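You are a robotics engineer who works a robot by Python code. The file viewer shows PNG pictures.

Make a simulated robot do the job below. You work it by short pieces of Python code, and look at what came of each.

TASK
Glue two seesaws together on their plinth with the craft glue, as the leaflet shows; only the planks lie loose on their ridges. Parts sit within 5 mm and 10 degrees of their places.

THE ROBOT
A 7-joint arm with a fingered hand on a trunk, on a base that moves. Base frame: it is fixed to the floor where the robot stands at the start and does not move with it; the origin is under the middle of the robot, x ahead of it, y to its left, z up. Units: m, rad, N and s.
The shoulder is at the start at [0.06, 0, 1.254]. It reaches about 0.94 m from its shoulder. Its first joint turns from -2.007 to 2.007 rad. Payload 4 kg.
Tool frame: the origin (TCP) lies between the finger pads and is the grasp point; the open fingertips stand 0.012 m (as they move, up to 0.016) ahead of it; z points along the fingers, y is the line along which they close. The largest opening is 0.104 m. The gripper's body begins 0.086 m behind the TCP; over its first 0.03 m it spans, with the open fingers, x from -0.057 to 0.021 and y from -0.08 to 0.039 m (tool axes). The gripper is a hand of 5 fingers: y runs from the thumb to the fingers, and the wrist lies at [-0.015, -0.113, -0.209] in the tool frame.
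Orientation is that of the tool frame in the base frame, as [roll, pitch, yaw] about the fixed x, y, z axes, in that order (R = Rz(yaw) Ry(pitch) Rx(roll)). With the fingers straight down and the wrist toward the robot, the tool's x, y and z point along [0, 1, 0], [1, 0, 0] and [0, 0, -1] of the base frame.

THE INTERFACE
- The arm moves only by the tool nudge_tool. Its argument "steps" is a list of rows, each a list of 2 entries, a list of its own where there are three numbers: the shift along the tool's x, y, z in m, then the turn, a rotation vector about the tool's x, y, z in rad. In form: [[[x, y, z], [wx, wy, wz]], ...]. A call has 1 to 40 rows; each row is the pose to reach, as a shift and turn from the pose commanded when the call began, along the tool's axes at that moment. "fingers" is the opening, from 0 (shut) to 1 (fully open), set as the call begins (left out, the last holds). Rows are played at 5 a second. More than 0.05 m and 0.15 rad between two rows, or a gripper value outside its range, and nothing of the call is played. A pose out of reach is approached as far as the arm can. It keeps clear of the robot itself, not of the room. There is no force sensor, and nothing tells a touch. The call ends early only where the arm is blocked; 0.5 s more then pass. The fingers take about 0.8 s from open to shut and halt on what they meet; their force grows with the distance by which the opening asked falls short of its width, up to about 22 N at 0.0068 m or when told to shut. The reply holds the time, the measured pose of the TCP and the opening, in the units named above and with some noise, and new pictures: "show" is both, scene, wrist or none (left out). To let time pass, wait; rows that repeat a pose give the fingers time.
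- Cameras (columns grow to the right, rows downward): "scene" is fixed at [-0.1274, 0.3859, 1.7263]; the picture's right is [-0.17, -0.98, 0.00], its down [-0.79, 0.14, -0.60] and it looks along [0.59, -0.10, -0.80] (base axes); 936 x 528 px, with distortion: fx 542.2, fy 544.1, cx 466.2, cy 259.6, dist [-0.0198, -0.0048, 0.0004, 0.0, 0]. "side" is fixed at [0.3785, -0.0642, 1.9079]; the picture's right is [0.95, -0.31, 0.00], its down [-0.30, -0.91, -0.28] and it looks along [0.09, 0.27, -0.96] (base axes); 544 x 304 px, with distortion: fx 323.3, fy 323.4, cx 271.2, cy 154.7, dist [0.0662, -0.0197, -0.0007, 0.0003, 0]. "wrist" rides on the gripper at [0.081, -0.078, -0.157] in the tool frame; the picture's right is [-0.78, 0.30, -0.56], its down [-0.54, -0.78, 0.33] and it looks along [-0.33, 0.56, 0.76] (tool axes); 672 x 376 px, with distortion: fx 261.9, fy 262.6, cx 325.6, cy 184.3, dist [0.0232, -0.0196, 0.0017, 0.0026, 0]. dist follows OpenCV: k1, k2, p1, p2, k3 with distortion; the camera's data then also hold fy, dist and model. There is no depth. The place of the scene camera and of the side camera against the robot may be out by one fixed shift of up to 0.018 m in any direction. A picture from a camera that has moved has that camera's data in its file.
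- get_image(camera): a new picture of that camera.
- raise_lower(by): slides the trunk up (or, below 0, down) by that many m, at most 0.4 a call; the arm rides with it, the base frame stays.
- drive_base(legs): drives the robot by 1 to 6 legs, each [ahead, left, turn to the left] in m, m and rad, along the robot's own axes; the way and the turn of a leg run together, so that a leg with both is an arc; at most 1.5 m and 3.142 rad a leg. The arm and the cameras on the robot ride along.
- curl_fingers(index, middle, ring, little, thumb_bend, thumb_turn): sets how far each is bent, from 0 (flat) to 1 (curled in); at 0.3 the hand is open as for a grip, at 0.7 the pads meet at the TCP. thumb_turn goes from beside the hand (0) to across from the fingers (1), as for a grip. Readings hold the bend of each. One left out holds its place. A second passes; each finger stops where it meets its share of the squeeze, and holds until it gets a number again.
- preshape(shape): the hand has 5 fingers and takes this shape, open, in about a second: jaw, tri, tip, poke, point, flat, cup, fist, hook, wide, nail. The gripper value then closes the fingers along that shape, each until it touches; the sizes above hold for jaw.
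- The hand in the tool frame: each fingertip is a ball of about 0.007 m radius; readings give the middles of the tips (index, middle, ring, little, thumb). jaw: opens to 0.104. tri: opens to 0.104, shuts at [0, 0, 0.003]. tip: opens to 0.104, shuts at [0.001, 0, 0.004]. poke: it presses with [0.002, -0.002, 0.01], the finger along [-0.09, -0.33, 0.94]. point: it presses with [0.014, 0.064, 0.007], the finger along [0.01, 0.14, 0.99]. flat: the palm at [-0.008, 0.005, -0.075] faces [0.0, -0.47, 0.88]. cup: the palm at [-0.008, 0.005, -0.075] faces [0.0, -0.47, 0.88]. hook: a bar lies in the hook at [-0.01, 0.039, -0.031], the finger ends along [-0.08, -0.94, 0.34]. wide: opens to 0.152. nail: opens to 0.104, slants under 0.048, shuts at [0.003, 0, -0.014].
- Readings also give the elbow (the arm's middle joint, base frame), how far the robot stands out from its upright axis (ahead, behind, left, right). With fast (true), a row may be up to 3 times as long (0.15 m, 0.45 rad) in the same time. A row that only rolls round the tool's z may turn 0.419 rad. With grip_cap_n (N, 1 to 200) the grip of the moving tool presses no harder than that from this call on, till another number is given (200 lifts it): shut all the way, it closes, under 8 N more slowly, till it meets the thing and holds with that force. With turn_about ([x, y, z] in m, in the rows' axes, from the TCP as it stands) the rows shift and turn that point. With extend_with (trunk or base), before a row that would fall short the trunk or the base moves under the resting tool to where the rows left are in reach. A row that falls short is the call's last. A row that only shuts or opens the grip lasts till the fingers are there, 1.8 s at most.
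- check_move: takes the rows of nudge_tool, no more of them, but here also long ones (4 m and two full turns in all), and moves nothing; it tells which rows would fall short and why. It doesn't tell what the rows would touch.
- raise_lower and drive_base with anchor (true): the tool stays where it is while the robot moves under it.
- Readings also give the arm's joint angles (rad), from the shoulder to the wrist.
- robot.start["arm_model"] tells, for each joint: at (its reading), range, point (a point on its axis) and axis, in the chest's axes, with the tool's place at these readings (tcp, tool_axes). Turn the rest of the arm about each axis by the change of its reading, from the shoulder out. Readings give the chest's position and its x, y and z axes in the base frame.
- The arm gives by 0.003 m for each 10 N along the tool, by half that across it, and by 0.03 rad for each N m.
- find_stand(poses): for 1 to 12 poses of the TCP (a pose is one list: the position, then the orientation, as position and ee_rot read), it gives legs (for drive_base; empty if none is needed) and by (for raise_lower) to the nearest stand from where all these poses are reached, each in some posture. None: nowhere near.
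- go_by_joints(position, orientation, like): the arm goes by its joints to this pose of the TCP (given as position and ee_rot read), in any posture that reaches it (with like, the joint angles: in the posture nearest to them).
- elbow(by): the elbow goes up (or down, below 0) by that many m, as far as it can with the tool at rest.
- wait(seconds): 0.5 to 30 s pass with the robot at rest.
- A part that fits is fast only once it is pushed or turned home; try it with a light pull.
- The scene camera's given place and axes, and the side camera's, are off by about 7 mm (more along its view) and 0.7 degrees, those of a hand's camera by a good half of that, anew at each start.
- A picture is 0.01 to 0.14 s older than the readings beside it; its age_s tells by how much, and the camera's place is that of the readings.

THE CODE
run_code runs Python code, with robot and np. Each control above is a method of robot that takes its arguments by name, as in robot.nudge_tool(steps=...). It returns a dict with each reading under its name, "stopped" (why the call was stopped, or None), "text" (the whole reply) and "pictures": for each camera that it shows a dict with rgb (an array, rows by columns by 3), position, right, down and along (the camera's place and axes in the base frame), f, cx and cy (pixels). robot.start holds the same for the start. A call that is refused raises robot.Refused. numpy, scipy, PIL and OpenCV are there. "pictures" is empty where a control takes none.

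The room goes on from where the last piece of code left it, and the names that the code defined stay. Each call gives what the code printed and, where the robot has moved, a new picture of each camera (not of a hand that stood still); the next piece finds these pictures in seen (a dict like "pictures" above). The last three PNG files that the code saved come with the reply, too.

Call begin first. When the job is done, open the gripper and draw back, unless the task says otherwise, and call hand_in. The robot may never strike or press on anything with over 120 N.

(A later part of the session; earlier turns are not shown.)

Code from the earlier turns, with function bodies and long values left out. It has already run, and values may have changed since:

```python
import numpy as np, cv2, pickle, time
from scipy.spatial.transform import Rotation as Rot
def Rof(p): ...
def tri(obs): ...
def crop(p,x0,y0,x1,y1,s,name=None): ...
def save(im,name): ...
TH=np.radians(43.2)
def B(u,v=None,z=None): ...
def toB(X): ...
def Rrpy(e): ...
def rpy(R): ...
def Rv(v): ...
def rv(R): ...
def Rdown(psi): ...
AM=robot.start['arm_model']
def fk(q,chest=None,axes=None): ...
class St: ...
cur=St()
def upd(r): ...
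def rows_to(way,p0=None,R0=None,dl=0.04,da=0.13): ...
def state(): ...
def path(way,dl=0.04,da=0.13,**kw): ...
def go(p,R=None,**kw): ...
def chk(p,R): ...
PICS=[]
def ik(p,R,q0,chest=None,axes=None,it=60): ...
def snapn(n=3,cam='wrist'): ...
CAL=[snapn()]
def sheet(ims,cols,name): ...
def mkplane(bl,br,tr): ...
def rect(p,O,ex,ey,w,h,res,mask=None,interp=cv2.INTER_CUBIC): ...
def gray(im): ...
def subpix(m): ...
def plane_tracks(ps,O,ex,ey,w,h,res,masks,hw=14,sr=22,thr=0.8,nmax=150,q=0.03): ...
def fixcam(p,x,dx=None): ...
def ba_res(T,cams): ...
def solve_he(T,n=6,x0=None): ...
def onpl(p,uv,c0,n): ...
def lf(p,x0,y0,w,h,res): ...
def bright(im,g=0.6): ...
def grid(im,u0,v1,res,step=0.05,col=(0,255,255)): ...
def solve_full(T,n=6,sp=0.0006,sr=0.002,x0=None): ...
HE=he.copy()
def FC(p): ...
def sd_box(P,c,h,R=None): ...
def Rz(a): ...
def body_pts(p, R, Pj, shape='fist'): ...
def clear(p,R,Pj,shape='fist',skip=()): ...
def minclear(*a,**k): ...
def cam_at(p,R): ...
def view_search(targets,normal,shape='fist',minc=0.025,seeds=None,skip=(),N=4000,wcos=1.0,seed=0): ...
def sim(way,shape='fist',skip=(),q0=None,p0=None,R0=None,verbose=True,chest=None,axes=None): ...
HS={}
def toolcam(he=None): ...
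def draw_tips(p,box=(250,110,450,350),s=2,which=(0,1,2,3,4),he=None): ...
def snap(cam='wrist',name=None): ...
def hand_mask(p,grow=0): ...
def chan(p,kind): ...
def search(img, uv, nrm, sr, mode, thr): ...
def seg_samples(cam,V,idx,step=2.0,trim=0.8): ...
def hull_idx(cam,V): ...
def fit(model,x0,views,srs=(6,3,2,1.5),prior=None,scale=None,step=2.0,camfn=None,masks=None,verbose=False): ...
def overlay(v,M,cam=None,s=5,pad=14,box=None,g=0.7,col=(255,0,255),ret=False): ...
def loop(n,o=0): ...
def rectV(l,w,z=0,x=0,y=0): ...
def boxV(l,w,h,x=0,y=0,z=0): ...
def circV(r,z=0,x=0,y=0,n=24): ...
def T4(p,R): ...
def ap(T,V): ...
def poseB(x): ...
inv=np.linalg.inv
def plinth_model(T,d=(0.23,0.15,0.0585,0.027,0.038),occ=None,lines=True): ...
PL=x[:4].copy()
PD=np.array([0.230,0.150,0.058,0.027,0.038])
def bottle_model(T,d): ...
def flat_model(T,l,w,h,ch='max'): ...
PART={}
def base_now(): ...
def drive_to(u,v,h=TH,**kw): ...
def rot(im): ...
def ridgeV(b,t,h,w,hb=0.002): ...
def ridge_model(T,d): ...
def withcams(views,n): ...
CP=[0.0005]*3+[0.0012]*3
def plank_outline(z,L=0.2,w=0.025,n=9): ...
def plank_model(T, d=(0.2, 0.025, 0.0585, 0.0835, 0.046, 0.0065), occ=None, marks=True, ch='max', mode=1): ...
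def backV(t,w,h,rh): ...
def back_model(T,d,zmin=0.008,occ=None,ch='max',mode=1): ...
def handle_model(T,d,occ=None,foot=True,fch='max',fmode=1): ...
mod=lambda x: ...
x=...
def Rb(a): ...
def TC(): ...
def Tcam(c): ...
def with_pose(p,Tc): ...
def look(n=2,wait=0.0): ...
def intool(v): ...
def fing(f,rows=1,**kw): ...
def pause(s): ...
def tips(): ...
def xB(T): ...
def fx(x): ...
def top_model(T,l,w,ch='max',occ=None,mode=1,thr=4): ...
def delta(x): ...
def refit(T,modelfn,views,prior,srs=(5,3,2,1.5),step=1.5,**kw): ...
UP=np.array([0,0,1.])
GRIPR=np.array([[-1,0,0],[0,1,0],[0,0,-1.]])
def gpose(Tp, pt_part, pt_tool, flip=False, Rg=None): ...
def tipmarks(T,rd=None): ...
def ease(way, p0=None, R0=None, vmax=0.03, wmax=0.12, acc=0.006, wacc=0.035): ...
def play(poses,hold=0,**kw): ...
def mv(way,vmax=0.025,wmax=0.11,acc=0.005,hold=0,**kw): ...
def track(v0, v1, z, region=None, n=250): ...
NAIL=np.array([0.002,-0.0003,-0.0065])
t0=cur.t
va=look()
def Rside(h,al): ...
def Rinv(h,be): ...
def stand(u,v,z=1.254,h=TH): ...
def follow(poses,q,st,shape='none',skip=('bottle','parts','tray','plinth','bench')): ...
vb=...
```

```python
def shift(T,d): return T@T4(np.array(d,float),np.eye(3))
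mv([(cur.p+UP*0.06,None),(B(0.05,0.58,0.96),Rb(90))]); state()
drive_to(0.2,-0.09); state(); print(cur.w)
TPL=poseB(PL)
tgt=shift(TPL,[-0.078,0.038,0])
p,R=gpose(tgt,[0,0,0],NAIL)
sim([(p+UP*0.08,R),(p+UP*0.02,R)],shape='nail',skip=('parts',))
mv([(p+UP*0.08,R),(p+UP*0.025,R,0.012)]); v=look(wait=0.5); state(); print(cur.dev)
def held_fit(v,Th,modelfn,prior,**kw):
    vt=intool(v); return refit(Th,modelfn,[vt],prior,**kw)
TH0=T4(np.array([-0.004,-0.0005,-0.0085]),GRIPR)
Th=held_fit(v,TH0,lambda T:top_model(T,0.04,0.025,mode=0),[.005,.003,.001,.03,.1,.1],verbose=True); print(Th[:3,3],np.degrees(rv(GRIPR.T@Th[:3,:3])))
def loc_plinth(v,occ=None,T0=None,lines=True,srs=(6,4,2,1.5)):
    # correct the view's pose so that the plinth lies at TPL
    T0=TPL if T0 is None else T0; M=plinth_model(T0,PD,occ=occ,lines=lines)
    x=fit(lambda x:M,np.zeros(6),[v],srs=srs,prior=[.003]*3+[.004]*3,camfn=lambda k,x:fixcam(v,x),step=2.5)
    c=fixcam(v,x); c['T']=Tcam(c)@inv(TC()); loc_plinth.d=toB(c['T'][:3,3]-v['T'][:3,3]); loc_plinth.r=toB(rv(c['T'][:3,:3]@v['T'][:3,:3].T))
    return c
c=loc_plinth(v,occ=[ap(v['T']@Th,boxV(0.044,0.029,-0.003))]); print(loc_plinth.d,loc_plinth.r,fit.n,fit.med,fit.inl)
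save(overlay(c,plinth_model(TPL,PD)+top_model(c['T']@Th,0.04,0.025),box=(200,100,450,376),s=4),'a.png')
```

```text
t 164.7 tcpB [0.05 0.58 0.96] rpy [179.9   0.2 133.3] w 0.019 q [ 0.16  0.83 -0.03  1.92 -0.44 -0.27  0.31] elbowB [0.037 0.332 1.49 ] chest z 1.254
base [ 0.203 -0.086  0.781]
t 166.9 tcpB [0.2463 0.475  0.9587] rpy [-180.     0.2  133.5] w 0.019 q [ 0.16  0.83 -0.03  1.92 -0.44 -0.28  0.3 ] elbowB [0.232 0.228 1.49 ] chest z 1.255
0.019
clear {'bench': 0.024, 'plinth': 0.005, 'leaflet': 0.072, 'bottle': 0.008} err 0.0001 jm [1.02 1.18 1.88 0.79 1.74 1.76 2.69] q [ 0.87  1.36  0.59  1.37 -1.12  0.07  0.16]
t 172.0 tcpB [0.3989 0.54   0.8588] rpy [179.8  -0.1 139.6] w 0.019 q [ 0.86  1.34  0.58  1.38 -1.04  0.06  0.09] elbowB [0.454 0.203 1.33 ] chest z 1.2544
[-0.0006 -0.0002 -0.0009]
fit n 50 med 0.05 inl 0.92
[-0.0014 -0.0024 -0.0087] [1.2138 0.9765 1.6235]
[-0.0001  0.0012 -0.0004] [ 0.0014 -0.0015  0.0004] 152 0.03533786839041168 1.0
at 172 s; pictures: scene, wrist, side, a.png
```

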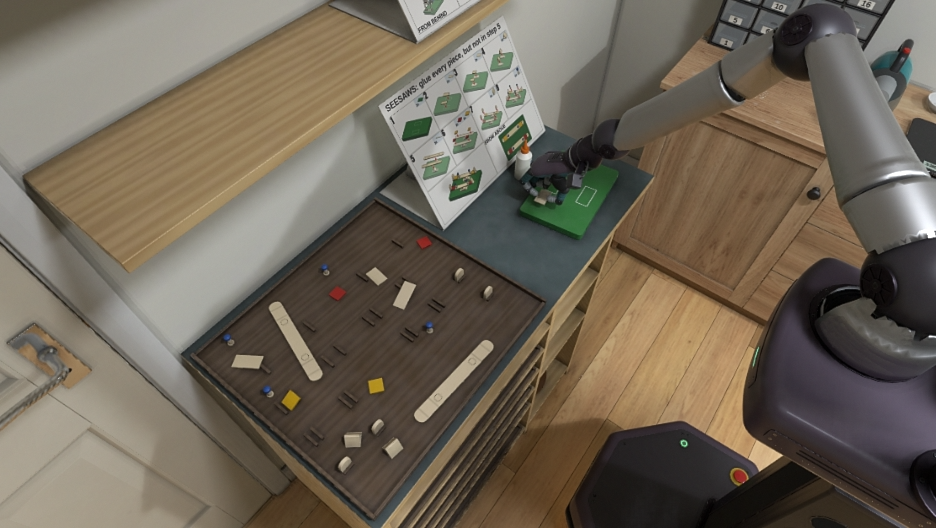

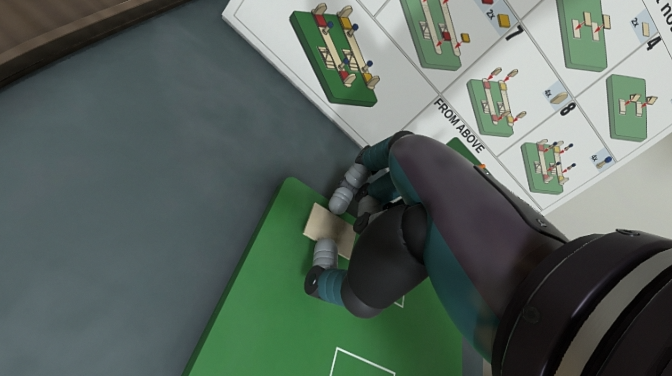

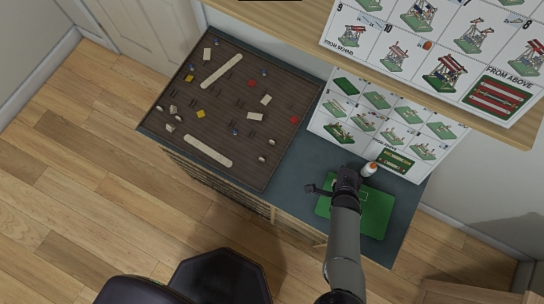

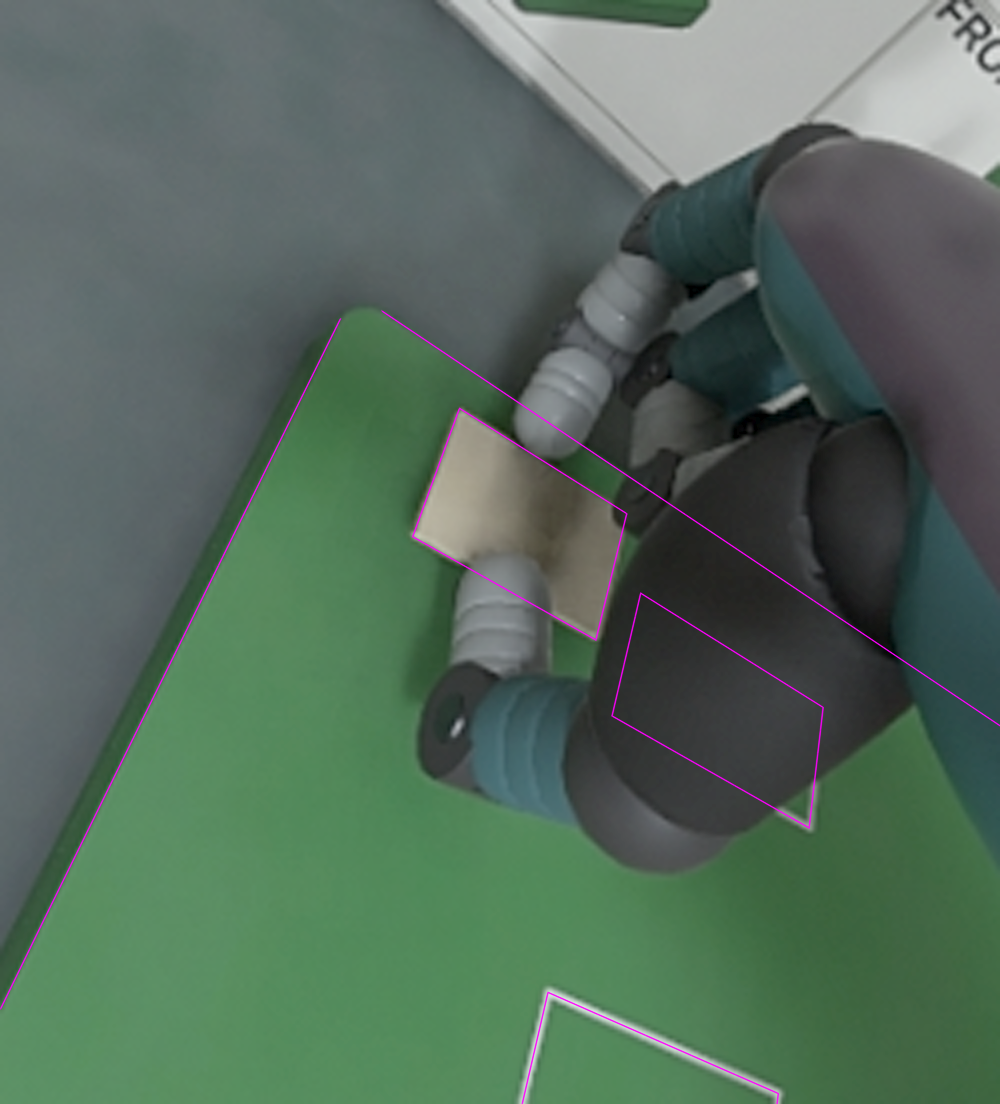

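```python
def setcur(c): cur.p=c['T'][:3,3].copy(); cur.R=c['T'][:3,:3].copy()
def inPL(T,T0=None):
    M=inv(TPL if T0 is None else T0)@T; R=M[:3,:3]; yaw=np.arctan2(R[1,0]-R[0,1],R[0,0]+R[1,1]); w=rv(Rv([0,0,-yaw])@R)
    return np.round(np.r_[M[:3,3]*1000,np.degrees([yaw,w[0],w[1]])],1).tolist()
def level_tool(Tt,Th):
    # tool pose that brings the held part onto Tt, with the tool's z along the target's -z
    Td=Tt@inv(Th); z=Td[:3,2]; a=np.cross(z,-Tt[:3,2]); R=Rv(a)@Td[:3,:3]
    return Tt[:3,3]-R@Th[:3,3],R
Tt=shift(TPL,[-0.078,0.038,0.002])
setcur(c); p,R=level_tool(Tt,Th)
for hgt in (0.006,0.003):
    mv([(p+UP*hgt,R,0.008)]); v=look(); c=loc_plinth(v,occ=[ap(v['T']@Th,boxV(0.044,0.029,-0.003))]); setcur(c); print(hgt,inPL(c['T']@Th),cur.t)
mv([(p-UP*0.001,R,0.004)],hold=1); v=look(); c=loc_plinth(v,occ=[ap(v['T']@Th,boxV(0.044,0.029,-0.003))]); print('down',inPL(c['T']@Th),cur.t,cur.w,tips())
fing(0.32); print(cur.t,cur.w,tips()); va=look()
mv([(cur.p+UP*0.03,None,0.01)]); v=look(); c=loc_plinth(v,occ=[ap(Tt,boxV(0.046,0.03,-0.003))])
TS1=refit(Tt,lambda T:top_model(T,0.04,0.025,ch='r'),[c],[.005,.005,.0003,.002,.002,.1],verbose=True); print(inPL(TS1),cur.t)
sheet([bright(crop(x,260,140,390,320,5)) for x in(va,v)],2,'a.png')
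```

```text
0.006 [-77.2, 37.7, 8.2, 0.4, 1.3, 1.1] 173.4
0.003 [-77.5, 38.5, 5.7, -0.1, 1.3, 1.2] 174.0
down [-78.0, 37.5, 2.7, -0.1, 1.2, 0.7] 174.6 0.0193 [[3.1, 17.3, -12.7], [2.4, -19.0, -15.1]]
176.0 0.0346 [[2.3, 21.7, -15.4], [1.6, -22.6, -15.9]]
fit n 74 med 0.10 inl 1.00
[-77.1, 38.0, 2.1, -0.4, 0.0, 0.0] 177.4
at 177 s; pictures: scene, wrist, side, a.png
```

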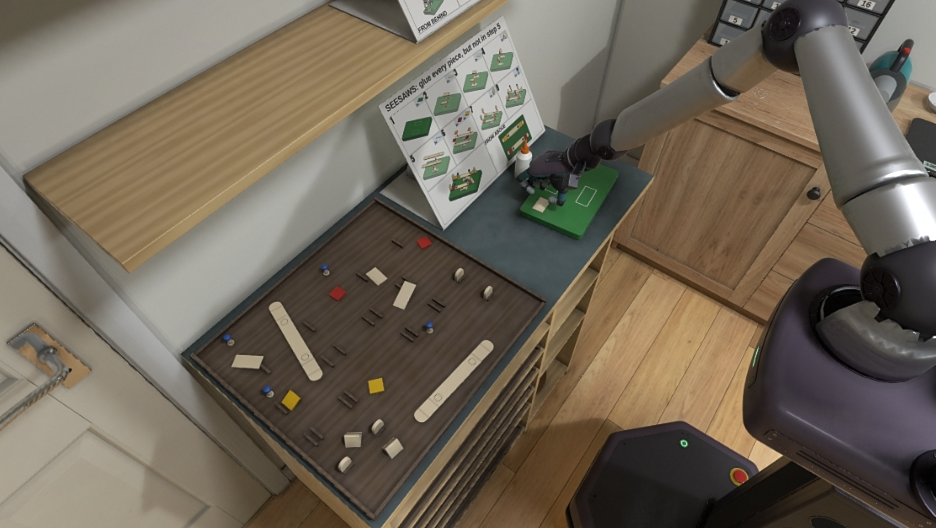

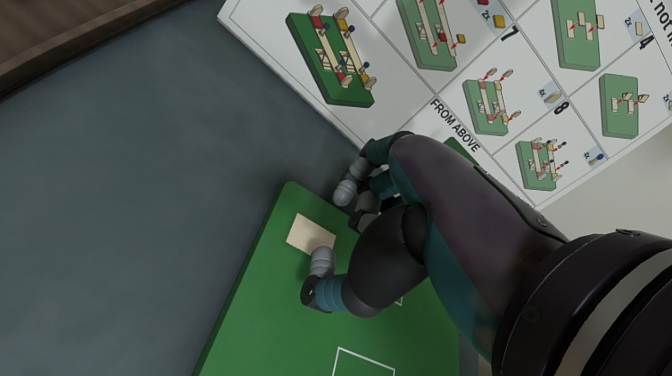

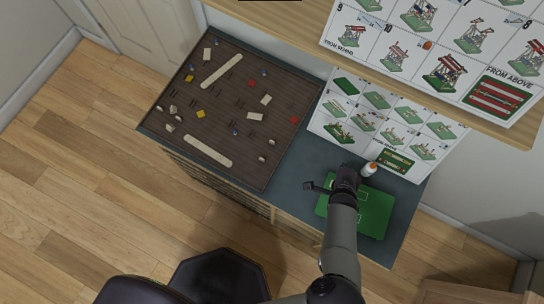

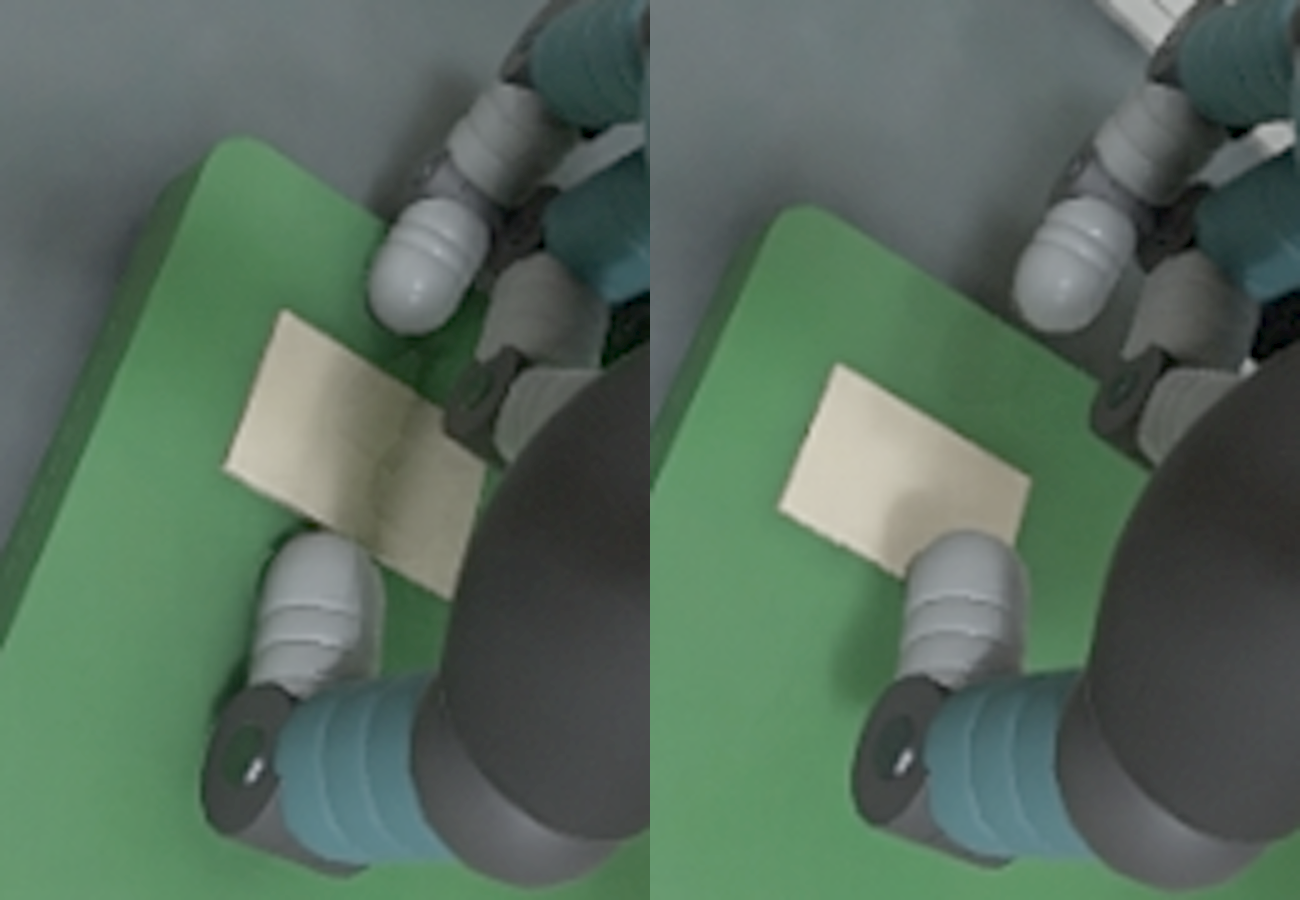

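```python
lib7=r'''
def safe(way,shape='nail',skip=('parts','tray','bench','plinth'),minc=0.012):
    c,e,jm,q=sim(way,shape,skip)
    assert c>minc,'too close'
    rows=rows_to(way,dl=0.2,da=0.5); t=robot.check_move(steps=rows)['text']
    assert t.startswith('every row is in reach'),t
def okfit(n=30,inl=0.75): assert fit.n>=n and fit.inl>=inl,('bad fit',fit.n,fit.inl,fit.med)
def pick_flat(Tp,l,w,th,off=0.,flip=False,ch='max',floor=True,tilt=0.003,openf=0.34,modelfn=None,deep=0.0012,cap=5,lift=0.03,turn=0,check=True):
    modelfn=modelfn or (lambda T:top_model(T,l,w,ch=ch))
    Rg=Rz(turn)@GRIPR; ptp=Rz(turn)@np.array([off,0,0])+[0,0,-th]
    pose=lambda T:gpose(T,ptp,NAIL,flip,Rg)
    p,R=pose(Tp); a=-R[:,2]
    way=[(p+UP*0.07,R),(p+UP*0.025,R,0.012)]
    if check: safe(way)
    mv(way,fingers=openf); v=look()
    pr=[.005,.005,.0007 if floor else .001,tilt,tilt,.1]
    Tp=refit(Tp,modelfn,[v],pr); okfit(); print('hover',fx(xB(Tp)),fit.n,round(fit.med,2)); p,R=pose(Tp); vh=v
    mv([(p+a*0.015,R,0.008),(p+a*0.006,R,0.006)]); v=look()
    Tp=refit(Tp,modelfn,[v],[.002,.002,.0007,.003,.003,.02],srs=(3,2,1.5)); okfit(25); p,R=pose(Tp); print('low',np.round((v['T'][:3,3]-p)@R*1000,1),cur.w)
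    mv([(p-a*(0.002 if floor else deep),R,0.004)],hold=1)
    fing(0,grip_cap_n=cap); w0=cur.w
    mv([(cur.p+a*0.008,None,0.005),(cur.p+a*0.008+UP*(lift-0.008),None,0.008)]); v=look(); print('w',w0,cur.w,tips())
    Th=inv(T4(p,R))@Tp; pick_flat.v=v; pick_flat.vh=vh
    return Th,v
def measure_held(Th,modelfn,v=None,prior=(.003,.003,.0012,.04,.12,.1),**kw):
    v=v or look(); Th=refit(Th,modelfn,[intool(v)],list(prior),**kw)
    print('held',np.round(Th[:3,3]*1000,1),np.round(np.degrees(rv((GRIPR.T@Th[:3,:3]))),1),fit.n,round(fit.med,2),round(fit.inl,2)); return Th
PLOCC=[]
def occ_all(extra=()): return list(PLOCC)+list(extra)
def place_flat(Tt,Th,l,w,th,ch='r',press=0.001,holdt=0,openf=0.33,check=True,lines=True):
    p,R=level_tool(Tt,Th); way=[(p+UP*0.06,R),(p+UP*0.022,R,0.012)]
    if check: safe(way)
    mv(way); v=look(); mf=lambda T:top_model(T,l,w,ch=ch,mode=0)
    Th=measure_held(Th,mf,v); okfit(20,0.6)
    def loc(v):
        c=loc_plinth(v,occ=occ_all([ap(v['T']@Th,boxV(l+.004,w+.004,-th-0.001))]),lines=lines); okfit(50); setcur(c); return c
    c=loc(v); p,R=level_tool(Tt,Th)
    for hgt in(0.007,0.004):
        mv([(p+UP*hgt,R,0.008)]); c=loc(look())
    print('above',inPL(c['T']@Th))
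    mv([(p-UP*press,R,0.003)],hold=1); v=look(); p0,R0=cur.p,cur.R; c=loc(v); print('down',inPL(c['T']@Th),'t',cur.t)
    if holdt: pause(holdt)
    fing(openf); mv([(cur.p+UP*0.03,None,0.008)]); v=look()
    c=loc_plinth(v,occ=occ_all([ap(Tt,boxV(l+.006,w+.006,-th-0.001))]),lines=lines)
    T=refit(Tt,lambda T:top_model(T,l,w,ch=ch),[c],[.005,.005,.0003,.002,.002,.1]); print('placed',inPL(T),fit.n,round(fit.inl,2),'t',cur.t)
    return T,c
'''
open('lib7.py','w').write(lib7); exec(lib7)
def body_pts(p,R,Pj,shape='fist'):
    if shape=='fist': H=[(x,y,z,0.015) for x in(-0.043,0.013) for y in(-0.037,0.026) for z in(-0.027,-0.07)]
    elif shape=='none': H=[]
    elif shape in('nail','tip'): H=[(0.002,0.024,-0.014,0.008),(0.002,0.044,-0.022,0.009),(0.004,0.056,-0.042,0.01),(0.002,-0.026,-0.015,0.008),(0.002,-0.048,-0.022,0.01),(0,-0.048,-0.055,0.02)]+[(x,y,z,0.011) for x in(-0.047,-0.012) for y,z in((0,-0.045),(0.03,-0.04),(0.035,-0.07))]
    else: H=[(x,0.055,z,0.015) for x in(-0.043,0.008) for z in(-0.005,-0.05)]+[(0,-0.055,-0.005,0.013),(0,-0.05,-0.05,0.02)]
    H+=[(x,y,-0.10,0.02) for x in(-0.037,0.003) for y in(-0.06,0.02)]+[(-0.015,-0.045,-0.12,0.04),(0.081,-0.078,-0.157,0.028),(0.04,-0.08,-0.16,0.025)]
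    H=np.array(H); S_=[np.c_[p+H[:,:3]@R.T,H[:,3]]]
    if Pj is not None:
        for a,b,r0,r1,n in((Pj[6],Pj[5],0.045,0.052,2),(Pj[5],Pj[3],0.052,0.07,7),(Pj[3],Pj[1],0.07,0.07,5)):
            s=np.linspace(0,1,n)[:,None]; S_.append(np.c_[a+(b-a)*s,r0+(r1-r0)*s])
    S_=np.vstack(S_); S_[:,:3]=toB(S_[:,:3]); return S_
STG={'S1':TS1}
mv([(cur.p+UP*0.06,None),(B(0.25,0.55,0.96),Rb(110))]); state()
drive_to(0.12,0.05); state()
TS2=poseB([0.0397,0.7096,0.827,np.radians(81.4)])
for flip in(False,True):
    p,R=gpose(TS2,[-0.008,0,-0.002],NAIL,flip); print(toB(R[:,1])); sim([(p+UP*0.07,R),(p,R)],'nail',('parts','tray','bench'))
```

```text
t 181.0 tcpB [0.25 0.55 0.96] rpy [180.    0.  152.9] w 0.0339 q [ 0.7   1.09  0.67  1.58 -1.02  0.14  0.16] elbowB [0.395 0.216 1.418] chest z 1.254
base [0.12  0.047 0.75 ]
t 182.8 tcpB [0.1874 0.6853 0.9606] rpy [180.   -0.1 151.2] w 0.0339 q [ 0.7   1.09  0.67  1.58 -1.01  0.14  0.16] elbowB [0.323 0.348 1.417] chest z 1.2543
[-0.9888  0.1495  0.    ]
clear {'leaflet': 0.03, 'leafback': 0.045, 'shelf': 0.06} err 0.0001 jm [1.15 0.85 1.24 0.84 1.8  1.04 1.65] q [ 0.5   1.85  1.31  0.87 -0.95  0.94 -1.35]
[ 0.9888 -0.1495  0.    ]
clear {'leaflet': 0.035, 'leafback': 0.05, 'shelf': 0.057, 'wall': 0.071} err 0.0001 jm [1.23 1.   1.72 0.61 1.93 0.75 0.96] q [-0.58  1.71 -0.83  0.65  0.35  1.25  2.04]
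at 183 s; pictures: scene, wrist, side
```

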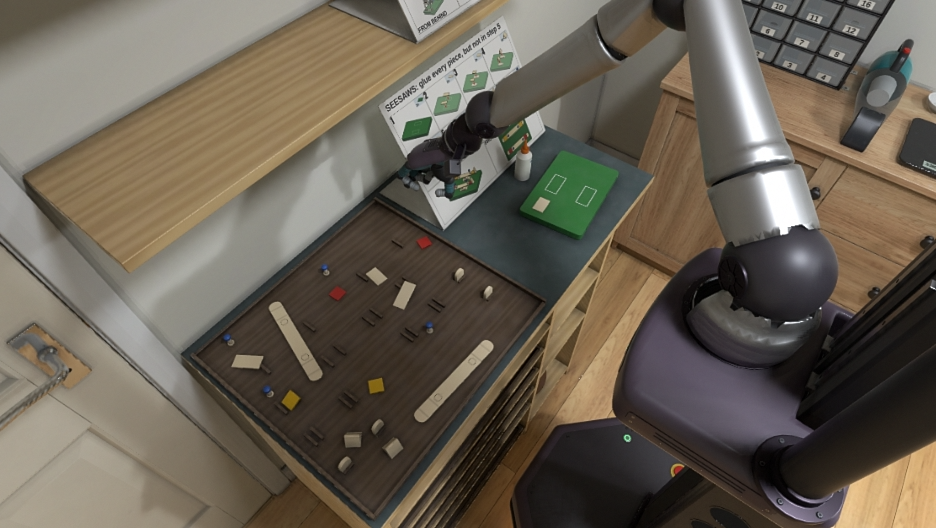

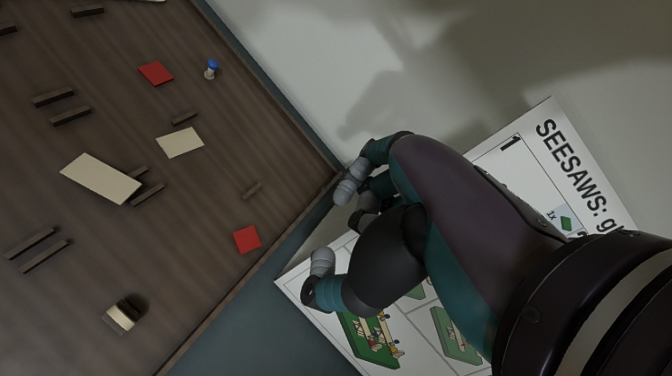

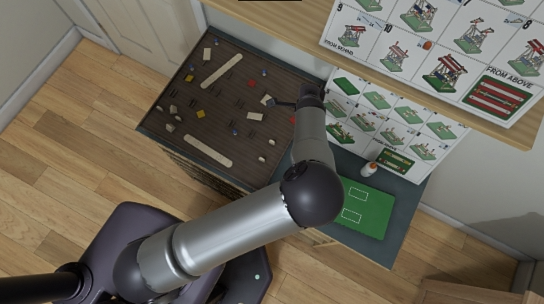

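```python
_drive=drive_to
def drive_to(u,v,h=None,shape='nail',minc=0.03):
    u0,v0,h0=base_now(); d=B(u-u0,v-v0,0); Pj=fk(cur.q,cur.r['chest position'],cur.r['chest axes'])[0]
    w=min((min(clear(cur.p+d*s,cur.R,Pj+d*s,shape).items(),key=lambda kv:kv[1]) for s in np.linspace(0,1,12)),key=lambda kv:kv[1])
    assert w[1]>minc,w; assert v<=0.07
    _drive(u,v,h0 if abs(h0-TH)<0.06 else TH)
way=[(B(0.10,0.66,0.94),Rb(125))]; safe(way); mv(way)
Th,v=pick_flat(TS2,0.04,0.025,0.002,off=-0.008); state()
Th=measure_held(Th,lambda T:top_model(T,0.04,0.025,mode=0),v)
save(overlay(intool(v),top_model(Th,0.04,0.025),box=(260,140,400,320),s=5),'a.png')
```

```text
clear {'leaflet': 0.04, 'leafback': 0.055, 'shelf': 0.065} err 0.0 jm [1.26 1.43 1.77 1.02 1.77 1.82 2.89] q [ 0.67  1.19  0.79  1.63 -1.09  0.19 -0.02]
clear {'leaflet': 0.064, 'leafback': 0.06, 'shelf': 0.07} err 0.0002 jm [1.2  0.89 1.24 0.9  1.76 1.04 1.7 ] q [ 0.52  1.81  1.32  0.93 -0.95  0.95 -1.3 ]
hover [0.0416, 0.7096, 0.8274, 81.4, 0.0, -0.0] 66 0.04
low [-0.4 -1.3 -5.8] 0.035
w 0.022 0.0183 [[2.9, 16.5, -13.5], [2.6, -19.1, -14.0]]
t 193.9 tcpB [0.0391 0.7035 0.847 ] rpy [-179.6    0.2 -145.5] w 0.0183 q [ 0.53  1.78  1.29  0.96 -0.93  0.93 -1.3 ] elbowB [0.295 0.402 1.181] chest z 1.2538
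held [-4.7 -1.9 -8.1] [-0.9 -0.5 -0.2] 45 0.07 1.0
at 194 s; pictures: scene, wrist, side, a.png
```

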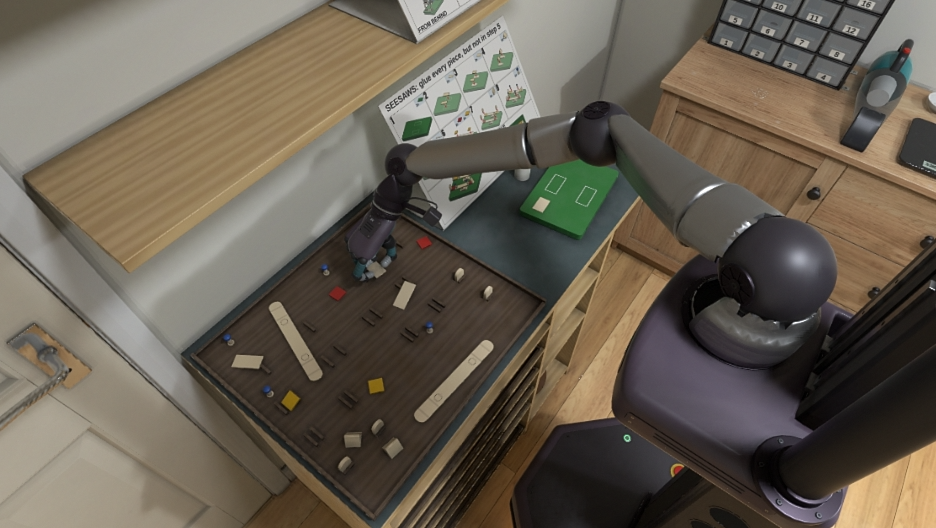

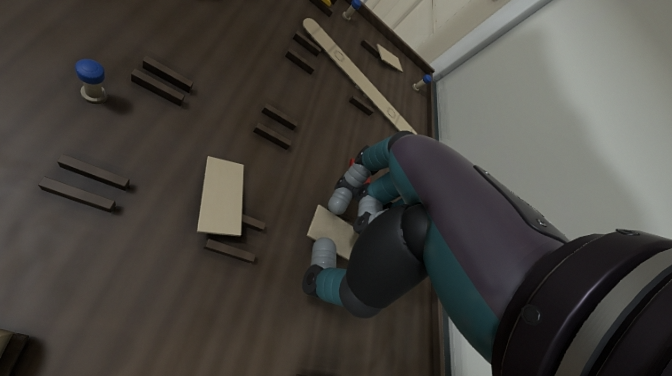

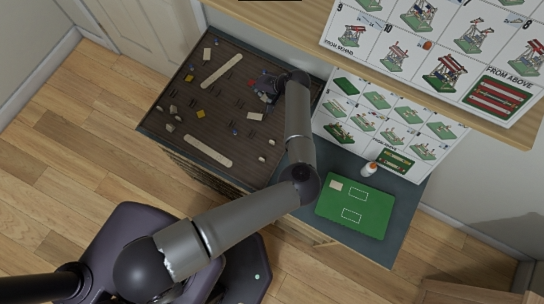

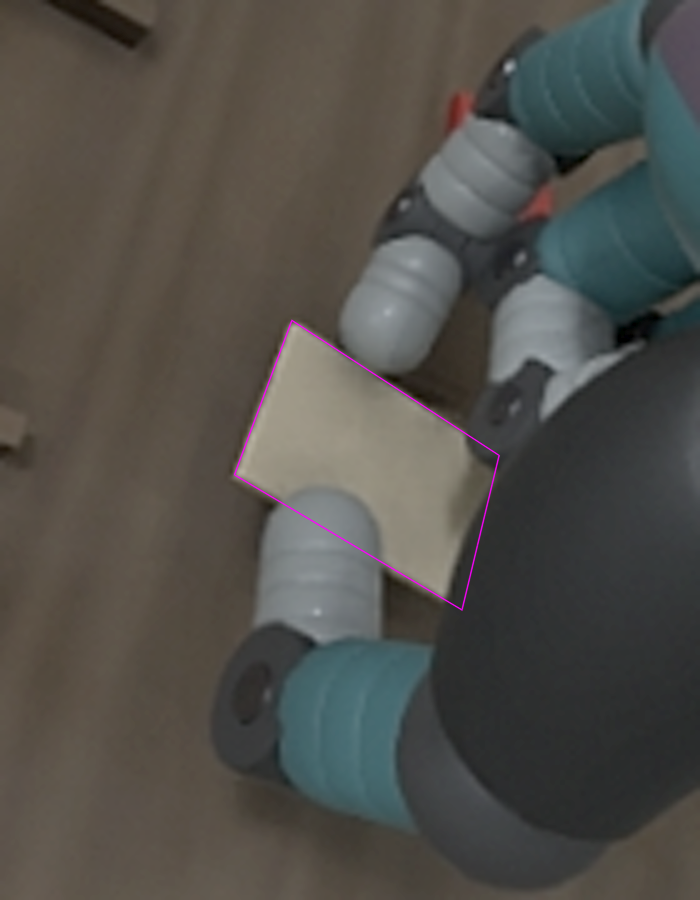

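```python
NAIL=np.array([0.0025,-0.0012,-0.0065])
way=[(cur.p+UP*0.05,None),(B(0.10,0.60,0.93),Rb(130)),(B(0.33,0.47,0.93),Rb(96))]; safe(way); mv(way)
STG['S2'],c=place_flat(shift(TPL,[-0.078,-0.038,0.002]),Th,0.04,0.025,0.002)
way=[(cur.p+UP*0.05,None),(B(0.15,0.58,0.92),Rb(103))]; safe(way); mv(way); v=look(wait=0.5); state()
x=PART['L1']; TL1=poseB(x[:6]); TL1=shift(TL1,[0,0,0.0009])
TL1=refit(TL1,lambda T:top_model(T,0.056,0.025),[v],[.005,.005,.0007,.02,.02,.1],verbose=True); print(fx(xB(TL1)))
save(overlay(v,top_model(TL1,0.056,0.025),s=5,pad=30),'a.png')
```

```text
clear {'leaflet': 0.076, 'leafback': 0.062, 'shelf': 0.065} err 0.0002 jm [0.93 0.96 1.26 0.59 1.68 1.05 1.74] q [ 1.03  0.9   0.3   2.06 -1.07 -0.34  0.11]
clear {} err 0.0002 jm [0.72 1.27 2.17 0.66 1.29 1.71 2.6 ] q [ 1.23  1.18  0.39  1.8  -1.43 -0.25  0.21]
held [-4.8 -3.2 -8.8] [3.1 0.1 0.3] 46 0.15 0.98
above [-75.9, -33.4, 3.0, -0.2, 3.1, 0.1]
down [-77.4, -37.1, 0.3, 0.2, 3.3, 0.2] t 205.3
Traceback (most recent call last):
  File "code50", line 4, in <module>
    STG['S2'],c=place_flat(shift(TPL,[-0.078,-0.038,0.002]),Th,0.04,0.025,0.002)
                ~~~~~~~~~~^^^^^^^^^^^^^^^^^^^^^^^^^^^^^^^^^^^^^^^^^^^^^^^^^^^^^^
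  File "code40", line 31, in mv
    def mv(way,vmax=0.025,wmax=0.11,acc=0.005,hold=0,**kw): return play(ease(way,vmax=vmax,wmax=wmax,acc=acc),hold=hold,**kw)
                                                                   ~~~~^^^^^^^^^^^^^^^^^^^^^^^^^^^^^^^^^^^^^^^^^^^^^^^^^^^^^^
  File "code40", line 28, in play
    if r.get('stopped') or np.linalg.norm(cur.dev)>0.008 or np.linalg.norm(cur.rdev)>0.05: raise RuntimeError('move fell short %s %s %s'%(cur.dev,cur.rdev,r['text'][:300]))
                                                                                           ^^^^^^^^^^^^^^^^^^^^^^^^^^^^^^^^^^^^^^^^^^^^^^^^^^^^^^^^^^^^^^^^^^^^^^^^^^^^^^^^^
RuntimeError: move fell short [-0.0002 -0.0079  0.0048] [-0.0006  0.0042 -0.0002] clock: 208.3
position: [0.6095, 0.0222, 0.8677]
ee_rot: [3.138, -0.006, 2.436]
gripper_width: 0.034
shape: nail
bend: [0.68, 0.93, 0.95, 0.96, 0.48, 1.0]
fingertips: [[0.0025, 0.0237, -0.0134], [-0.0077, -0.0037, -0.0481], [-0.0257, -0.0069, -0.056], [-0.0366, -0.0077, -0.0625], [0.0023, -0.0249, -0
at 208 s; pictures: scene, wrist, side
```

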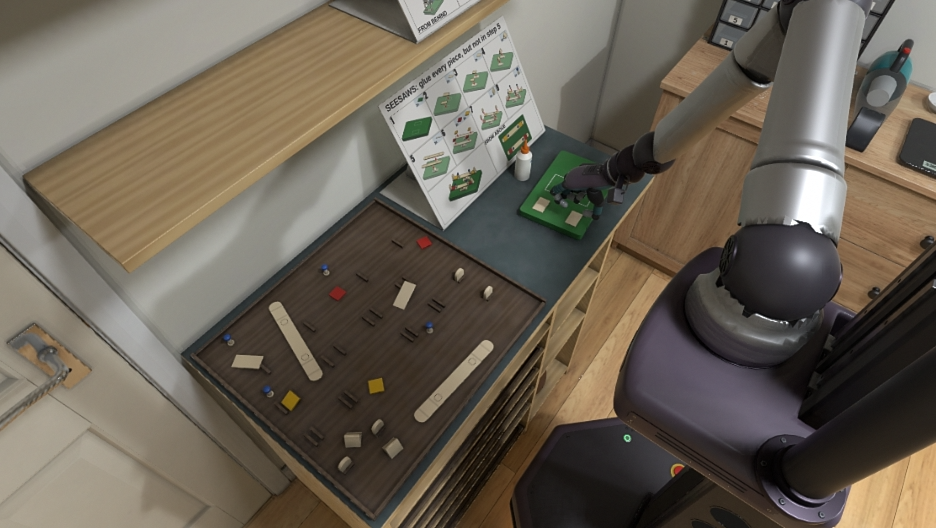

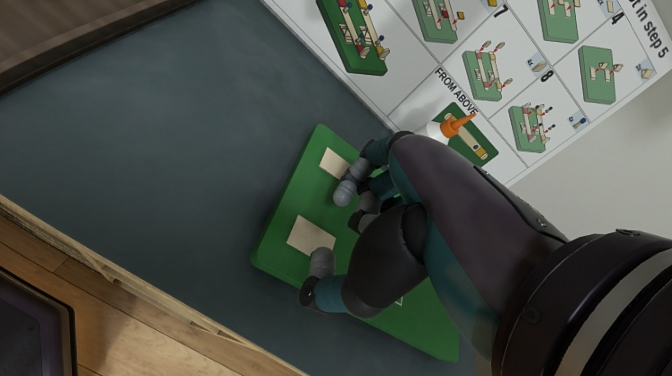

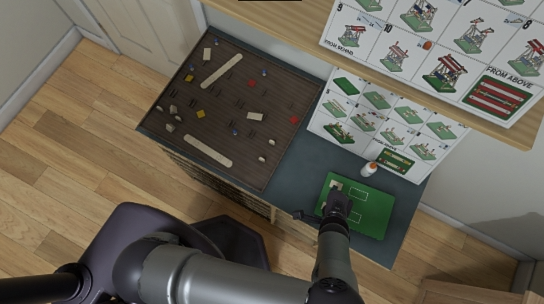

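```python
v=look(wait=0.5)
old=PICS[-5]; vo=fixcam(old,HE); vo['T']=Tcam(vo)@inv(TC())
c=loc_plinth(vo,occ=[ap(vo['T']@Th,boxV(.044,.029,-0.003))]); print(loc_plinth.d,loc_plinth.r,fit.n,fit.med,fit.inl)
def showdata(v,M,box,s=4,cam=None):
    im=overlay(v,M,cam=cam,box=box,s=s)
    for d in fit.data:
        for u in d[5]: cv2.circle(im,tuple((((u-box[:2])+0.5)*s).astype(int).tolist()),2,(255,255,0),-1)
    return im
save(showdata(vo,plinth_model(TPL,PD),(230,100,490,376)),'a.png')
```

```text
[ 0.0006  0.0045 -0.0019] [-0.0056 -0.0093 -0.001 ] 168 0.0427666027272299 0.9940476190476191
at 209 s; pictures: scene, wrist, side, a.png
```

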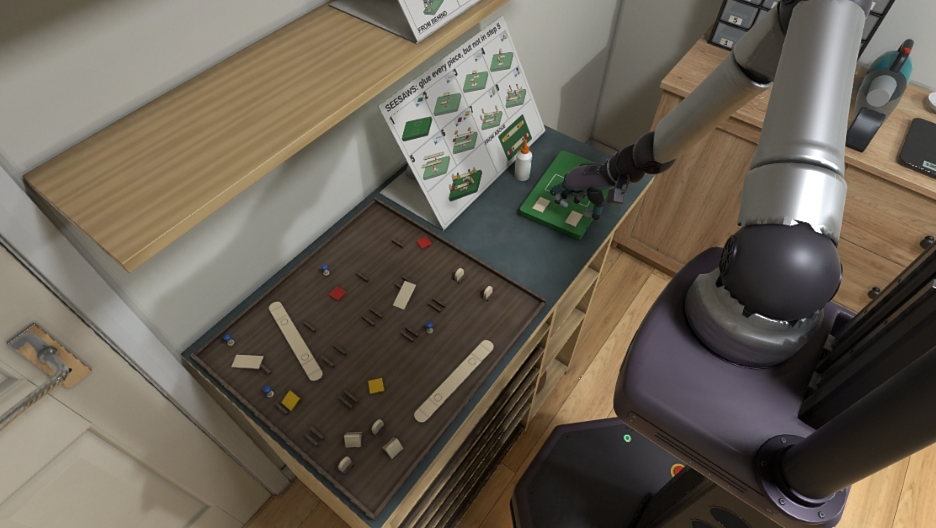

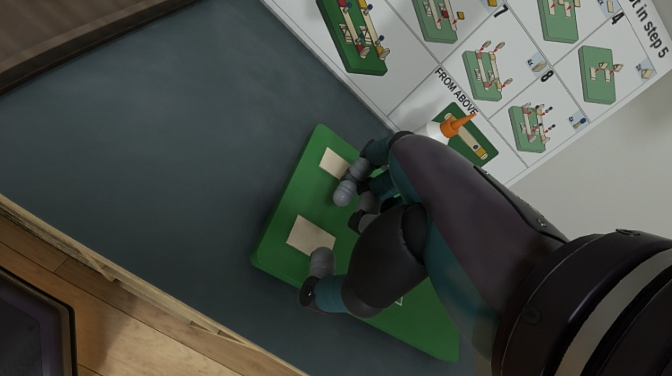

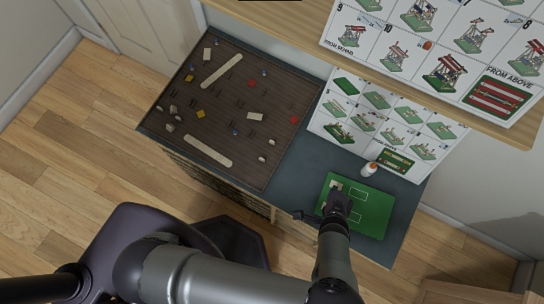

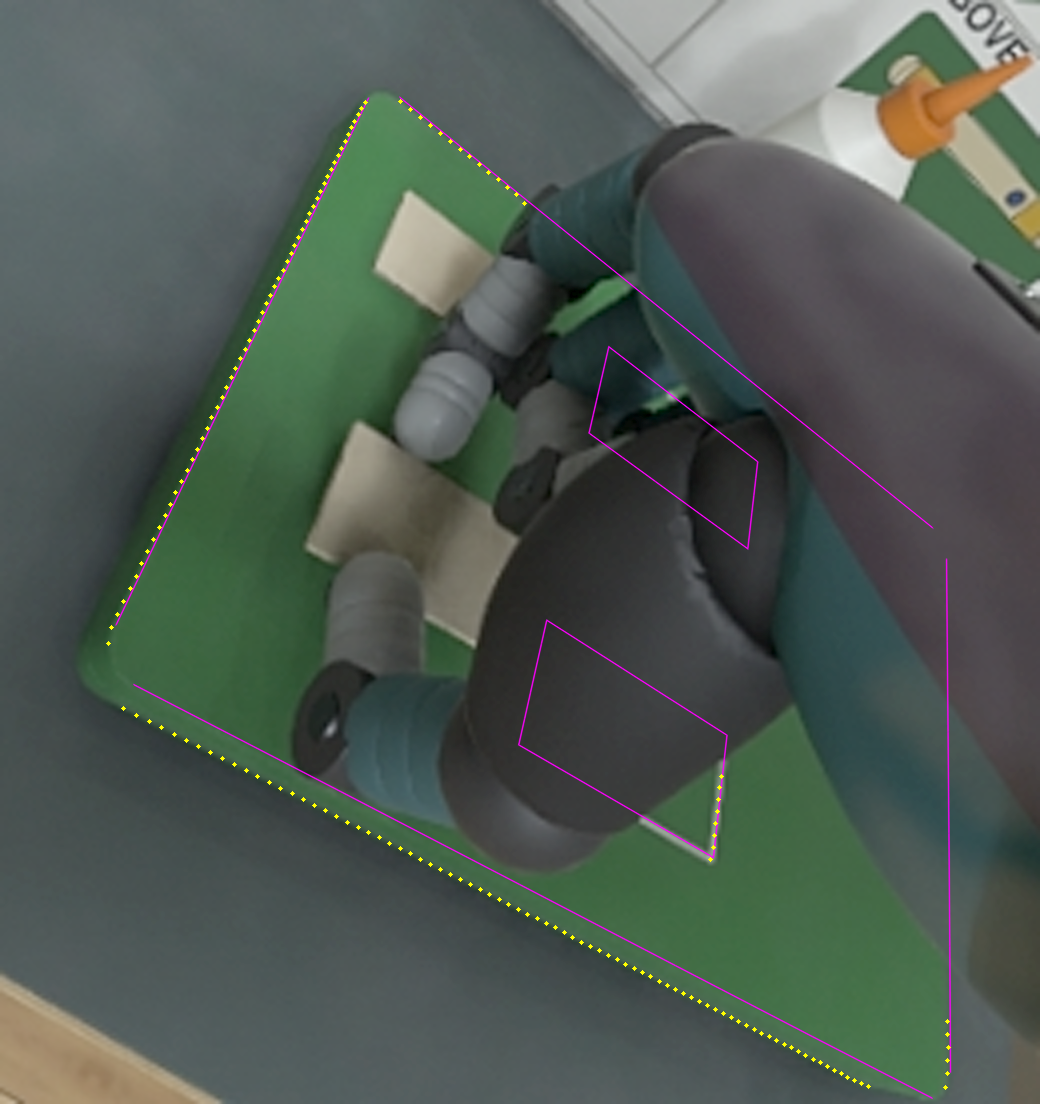

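```python
def rrect(L,W,r,z):
    a=np.linspace(0,np.pi/2,4); out=[]
    for k,(sx,sy) in enumerate(((1,1),(-1,1),(-1,-1),(1,-1))):
        b=a+k*np.pi/2; out.append(np.c_[sx*(L/2-r)+r*np.cos(b),sy*(W/2-r)+r*np.sin(b),np.full(4,z)])
    return np.vstack(out)
PH=np.array([0.018,0.007])
def plinth_model(T,d,occ=None,lines=True,ph=None):
    L,Wd,l,w,y=d; h,r=PH if ph is None else ph
    M=[dict(V=ap(T,np.vstack([rrect(L,Wd,r,0),rrect(L,Wd,r,-h)])),idx='hull',ch='green',mode=1,thr=2,occ=occ,w=0.7)]
    if lines: M+=[dict(V=ap(T,np.vstack([rectV(l,w,0,0,y),rectV(l,w,0,0,-y)])),idx=loop(4)+loop(4,4),ch='lum',mode=2,thr=6,occ=occ)]
    return M
vs=[FC(p) for p in CAL[5:10]]+[FC(HS['nail',0.34]),vo,v]; n=6
x=fit(lambda x:plinth_model(poseB(x[:4]),PD,ph=x[4:6]),np.r_[PL,0.018,0.007,np.zeros(6*len(vs))],vs,srs=(4,3,2),prior=[.002]*3+[.01,.004,.003]+CP*len(vs),camfn=withcams(vs,n),verbose=True,step=3); print(x[:n],fit.sd[:n],PL)
PH=x[4:6].copy()
def loc_plinth(v,occ=None,T0=None,lines=True,srs=(3,2,1.5),extra=None,lim=0.0035):
    T0=TPL if T0 is None else T0; M=plinth_model(T0,PD,occ=occ,lines=lines)+list(extra or [])
    x=fit(lambda x:M,np.zeros(6),[v],srs=srs,prior=[.0005]*3+[.0005]*3,camfn=lambda k,x:fixcam(v,x),step=2.5)
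    c=fixcam(v,x); c['T']=Tcam(c)@inv(TC()); loc_plinth.d=toB(c['T'][:3,3]-v['T'][:3,3]); loc_plinth.r=toB(rv(c['T'][:3,:3]@v['T'][:3,:3].T))
    assert np.linalg.norm(loc_plinth.d)<lim,('plinth fix far off',loc_plinth.d)
    return c
for pp in PICS[-22:]:
    if toB(pp['tp'])[0]<0.35: continue
    vv=fixcam(pp,HE); vv['T']=Tcam(vv)@inv(TC()); c=loc_plinth(vv,lim=1); print(pp['id'],np.round(toB(pp['tp']),3),np.round(loc_plinth.d*1000,1),np.round(loc_plinth.r*1000,1),fit.n,round(fit.med,2),round(fit.inl,2))
c=loc_plinth(v); Tt=shift(TPL,[-0.078,-0.038,0.002])
STG['S2']=refit(Tt,lambda T:top_model(T,0.04,0.025,ch='r'),[c],[.005,.005,.0003,.002,.002,.1],srs=(8,5,3,2),verbose=True); print(inPL(STG['S2']))
```

```text
fit n 1696 med 0.05 inl 1.00
[0.4792 0.5101 0.8417 0.1119 0.0156 0.008 ] [0.0002 0.0002 0.0002 0.0006 0.0004 0.0003] [0.4791 0.5102 0.8414 0.1127]
77 [0.399 0.54  0.859] [-0.4  1.   0. ] [0.2 0.  0.1] 153 0.06 1.0
78 [0.396 0.542 0.841] [-0.7 -0.7 -0.1] [-0.1  0.1 -0. ] 140 0.05 0.99
79 [0.396 0.542 0.838] [0.  0.4 0.1] [ 0.  -0.   0.2] 139 0.06 1.0
80 [0.396 0.542 0.834] [-0.3  0.8  0.2] [ 0.1 -0.   0.4] 137 0.07 1.0
81 [0.396 0.541 0.834] [-0.3  0.  -0.5] [ 0.1  0.2 -0.1] 137 0.06 1.0
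82 [0.396 0.541 0.865] [ 1.1  0.1 -0.3] [ 0.  -0.2 -0.1] 157 0.06 1.0
86 [0.401 0.465 0.857] [0.3 0.6 0.2] [ 0.1 -0.1  0.1] 187 0.06 1.0
87 [0.401 0.466 0.842] [0.1 2.6 0.1] [ 0.3 -0.2  0.9] 179 0.1 0.99
88 [0.401 0.466 0.839] [-0.4  0.7 -0. ] [0.2 0.1 0.2] 178 0.07 0.99
89 [0.401 0.466 0.834] [-0.3  0.4 -0. ] [ 0.  -0.   0.4] 151 0.05 0.99
90 [0.402 0.461 0.867] [-0.1  0.1 -0.7] [-0.2 -0.1  0.5] 157 0.12 0.99
fit n 71 med 0.15 inl 1.00
[-78.0, -41.4, 2.2, -0.1, 0.0, 0.0]
at 209 s; pictures: none, as the robot has not moved
```

```python
PL=np.array([0.4791,0.5102,0.8415,0.1123]); TPL=poseB(PL)
way=[(cur.p+UP*0.05,None),(B(0.13,0.60,0.91),Rb(103))]; safe(way); mv(way); v=look(wait=0.5); state()
x=PART['L1']; TL1=poseB(x[:6]); TL1=shift(TL1,[0,0,0.0009])
TL1=refit(TL1,lambda T:top_model(T,0.056,0.025),[v],[.005,.005,.0007,.02,.02,.1],verbose=True); print(fx(xB(TL1))); okfit()
Th,v=pick_flat(TL1,0.056,0.025,0.002,off=-0.002,floor=False,tilt=0.01); state()
Th=measure_held(Th,lambda T:top_model(T,0.056,0.025,mode=0),v)
save(overlay(intool(v),top_model(Th,0.056,0.025),box=(260,140,400,320),s=5),'a.png')
```

```text
clear {} err 0.0001 jm [0.7  1.27 2.09 0.67 1.2  1.65 2.48] q [ 0.27  0.98  0.18  1.89 -0.36 -0.33 -0.07]
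t 214.4 tcpB [0.1287 0.5988 0.9108] rpy [-180.    0.  146.] w 0.034 q [ 0.27  0.96  0.17  1.91 -0.38 -0.34 -0.05] elbowB [0.196 0.388 1.453] chest z 1.2554
fit n 107 med 0.06 inl 1.00
[0.0357, 0.6307, 0.8338, 13.6, 1.9, -12.8]
clear {} err 0.0002 jm [1.57 1.29 2.37 0.76 2.63 1.57 2.83] q [-0.37  1.18 -0.18  1.73  0.19 -0.44 -0.16]
hover [0.0368, 0.6305, 0.8338, 13.7, 1.8, -12.4] 101 0.08
low [ 1.  -1.4 -5.8] 0.034
w 0.0184 0.0179 [[3.1, 16.1, -12.9], [2.2, -18.0, -15.6]]
t 222.9 tcpB [0.0373 0.6332 0.854 ] rpy [178.2  12.7 146.7] w 0.0179 q [-0.36  1.16 -0.18  1.74  0.18 -0.43 -0.16] elbowB [0.005 0.412 1.395] chest z 1.2536
held [ 2.9 -2.3 -9.3] [3.6 2.6 2.6] 66 0.06 1.0
at 223 s; pictures: scene, wrist, side, a.png
```

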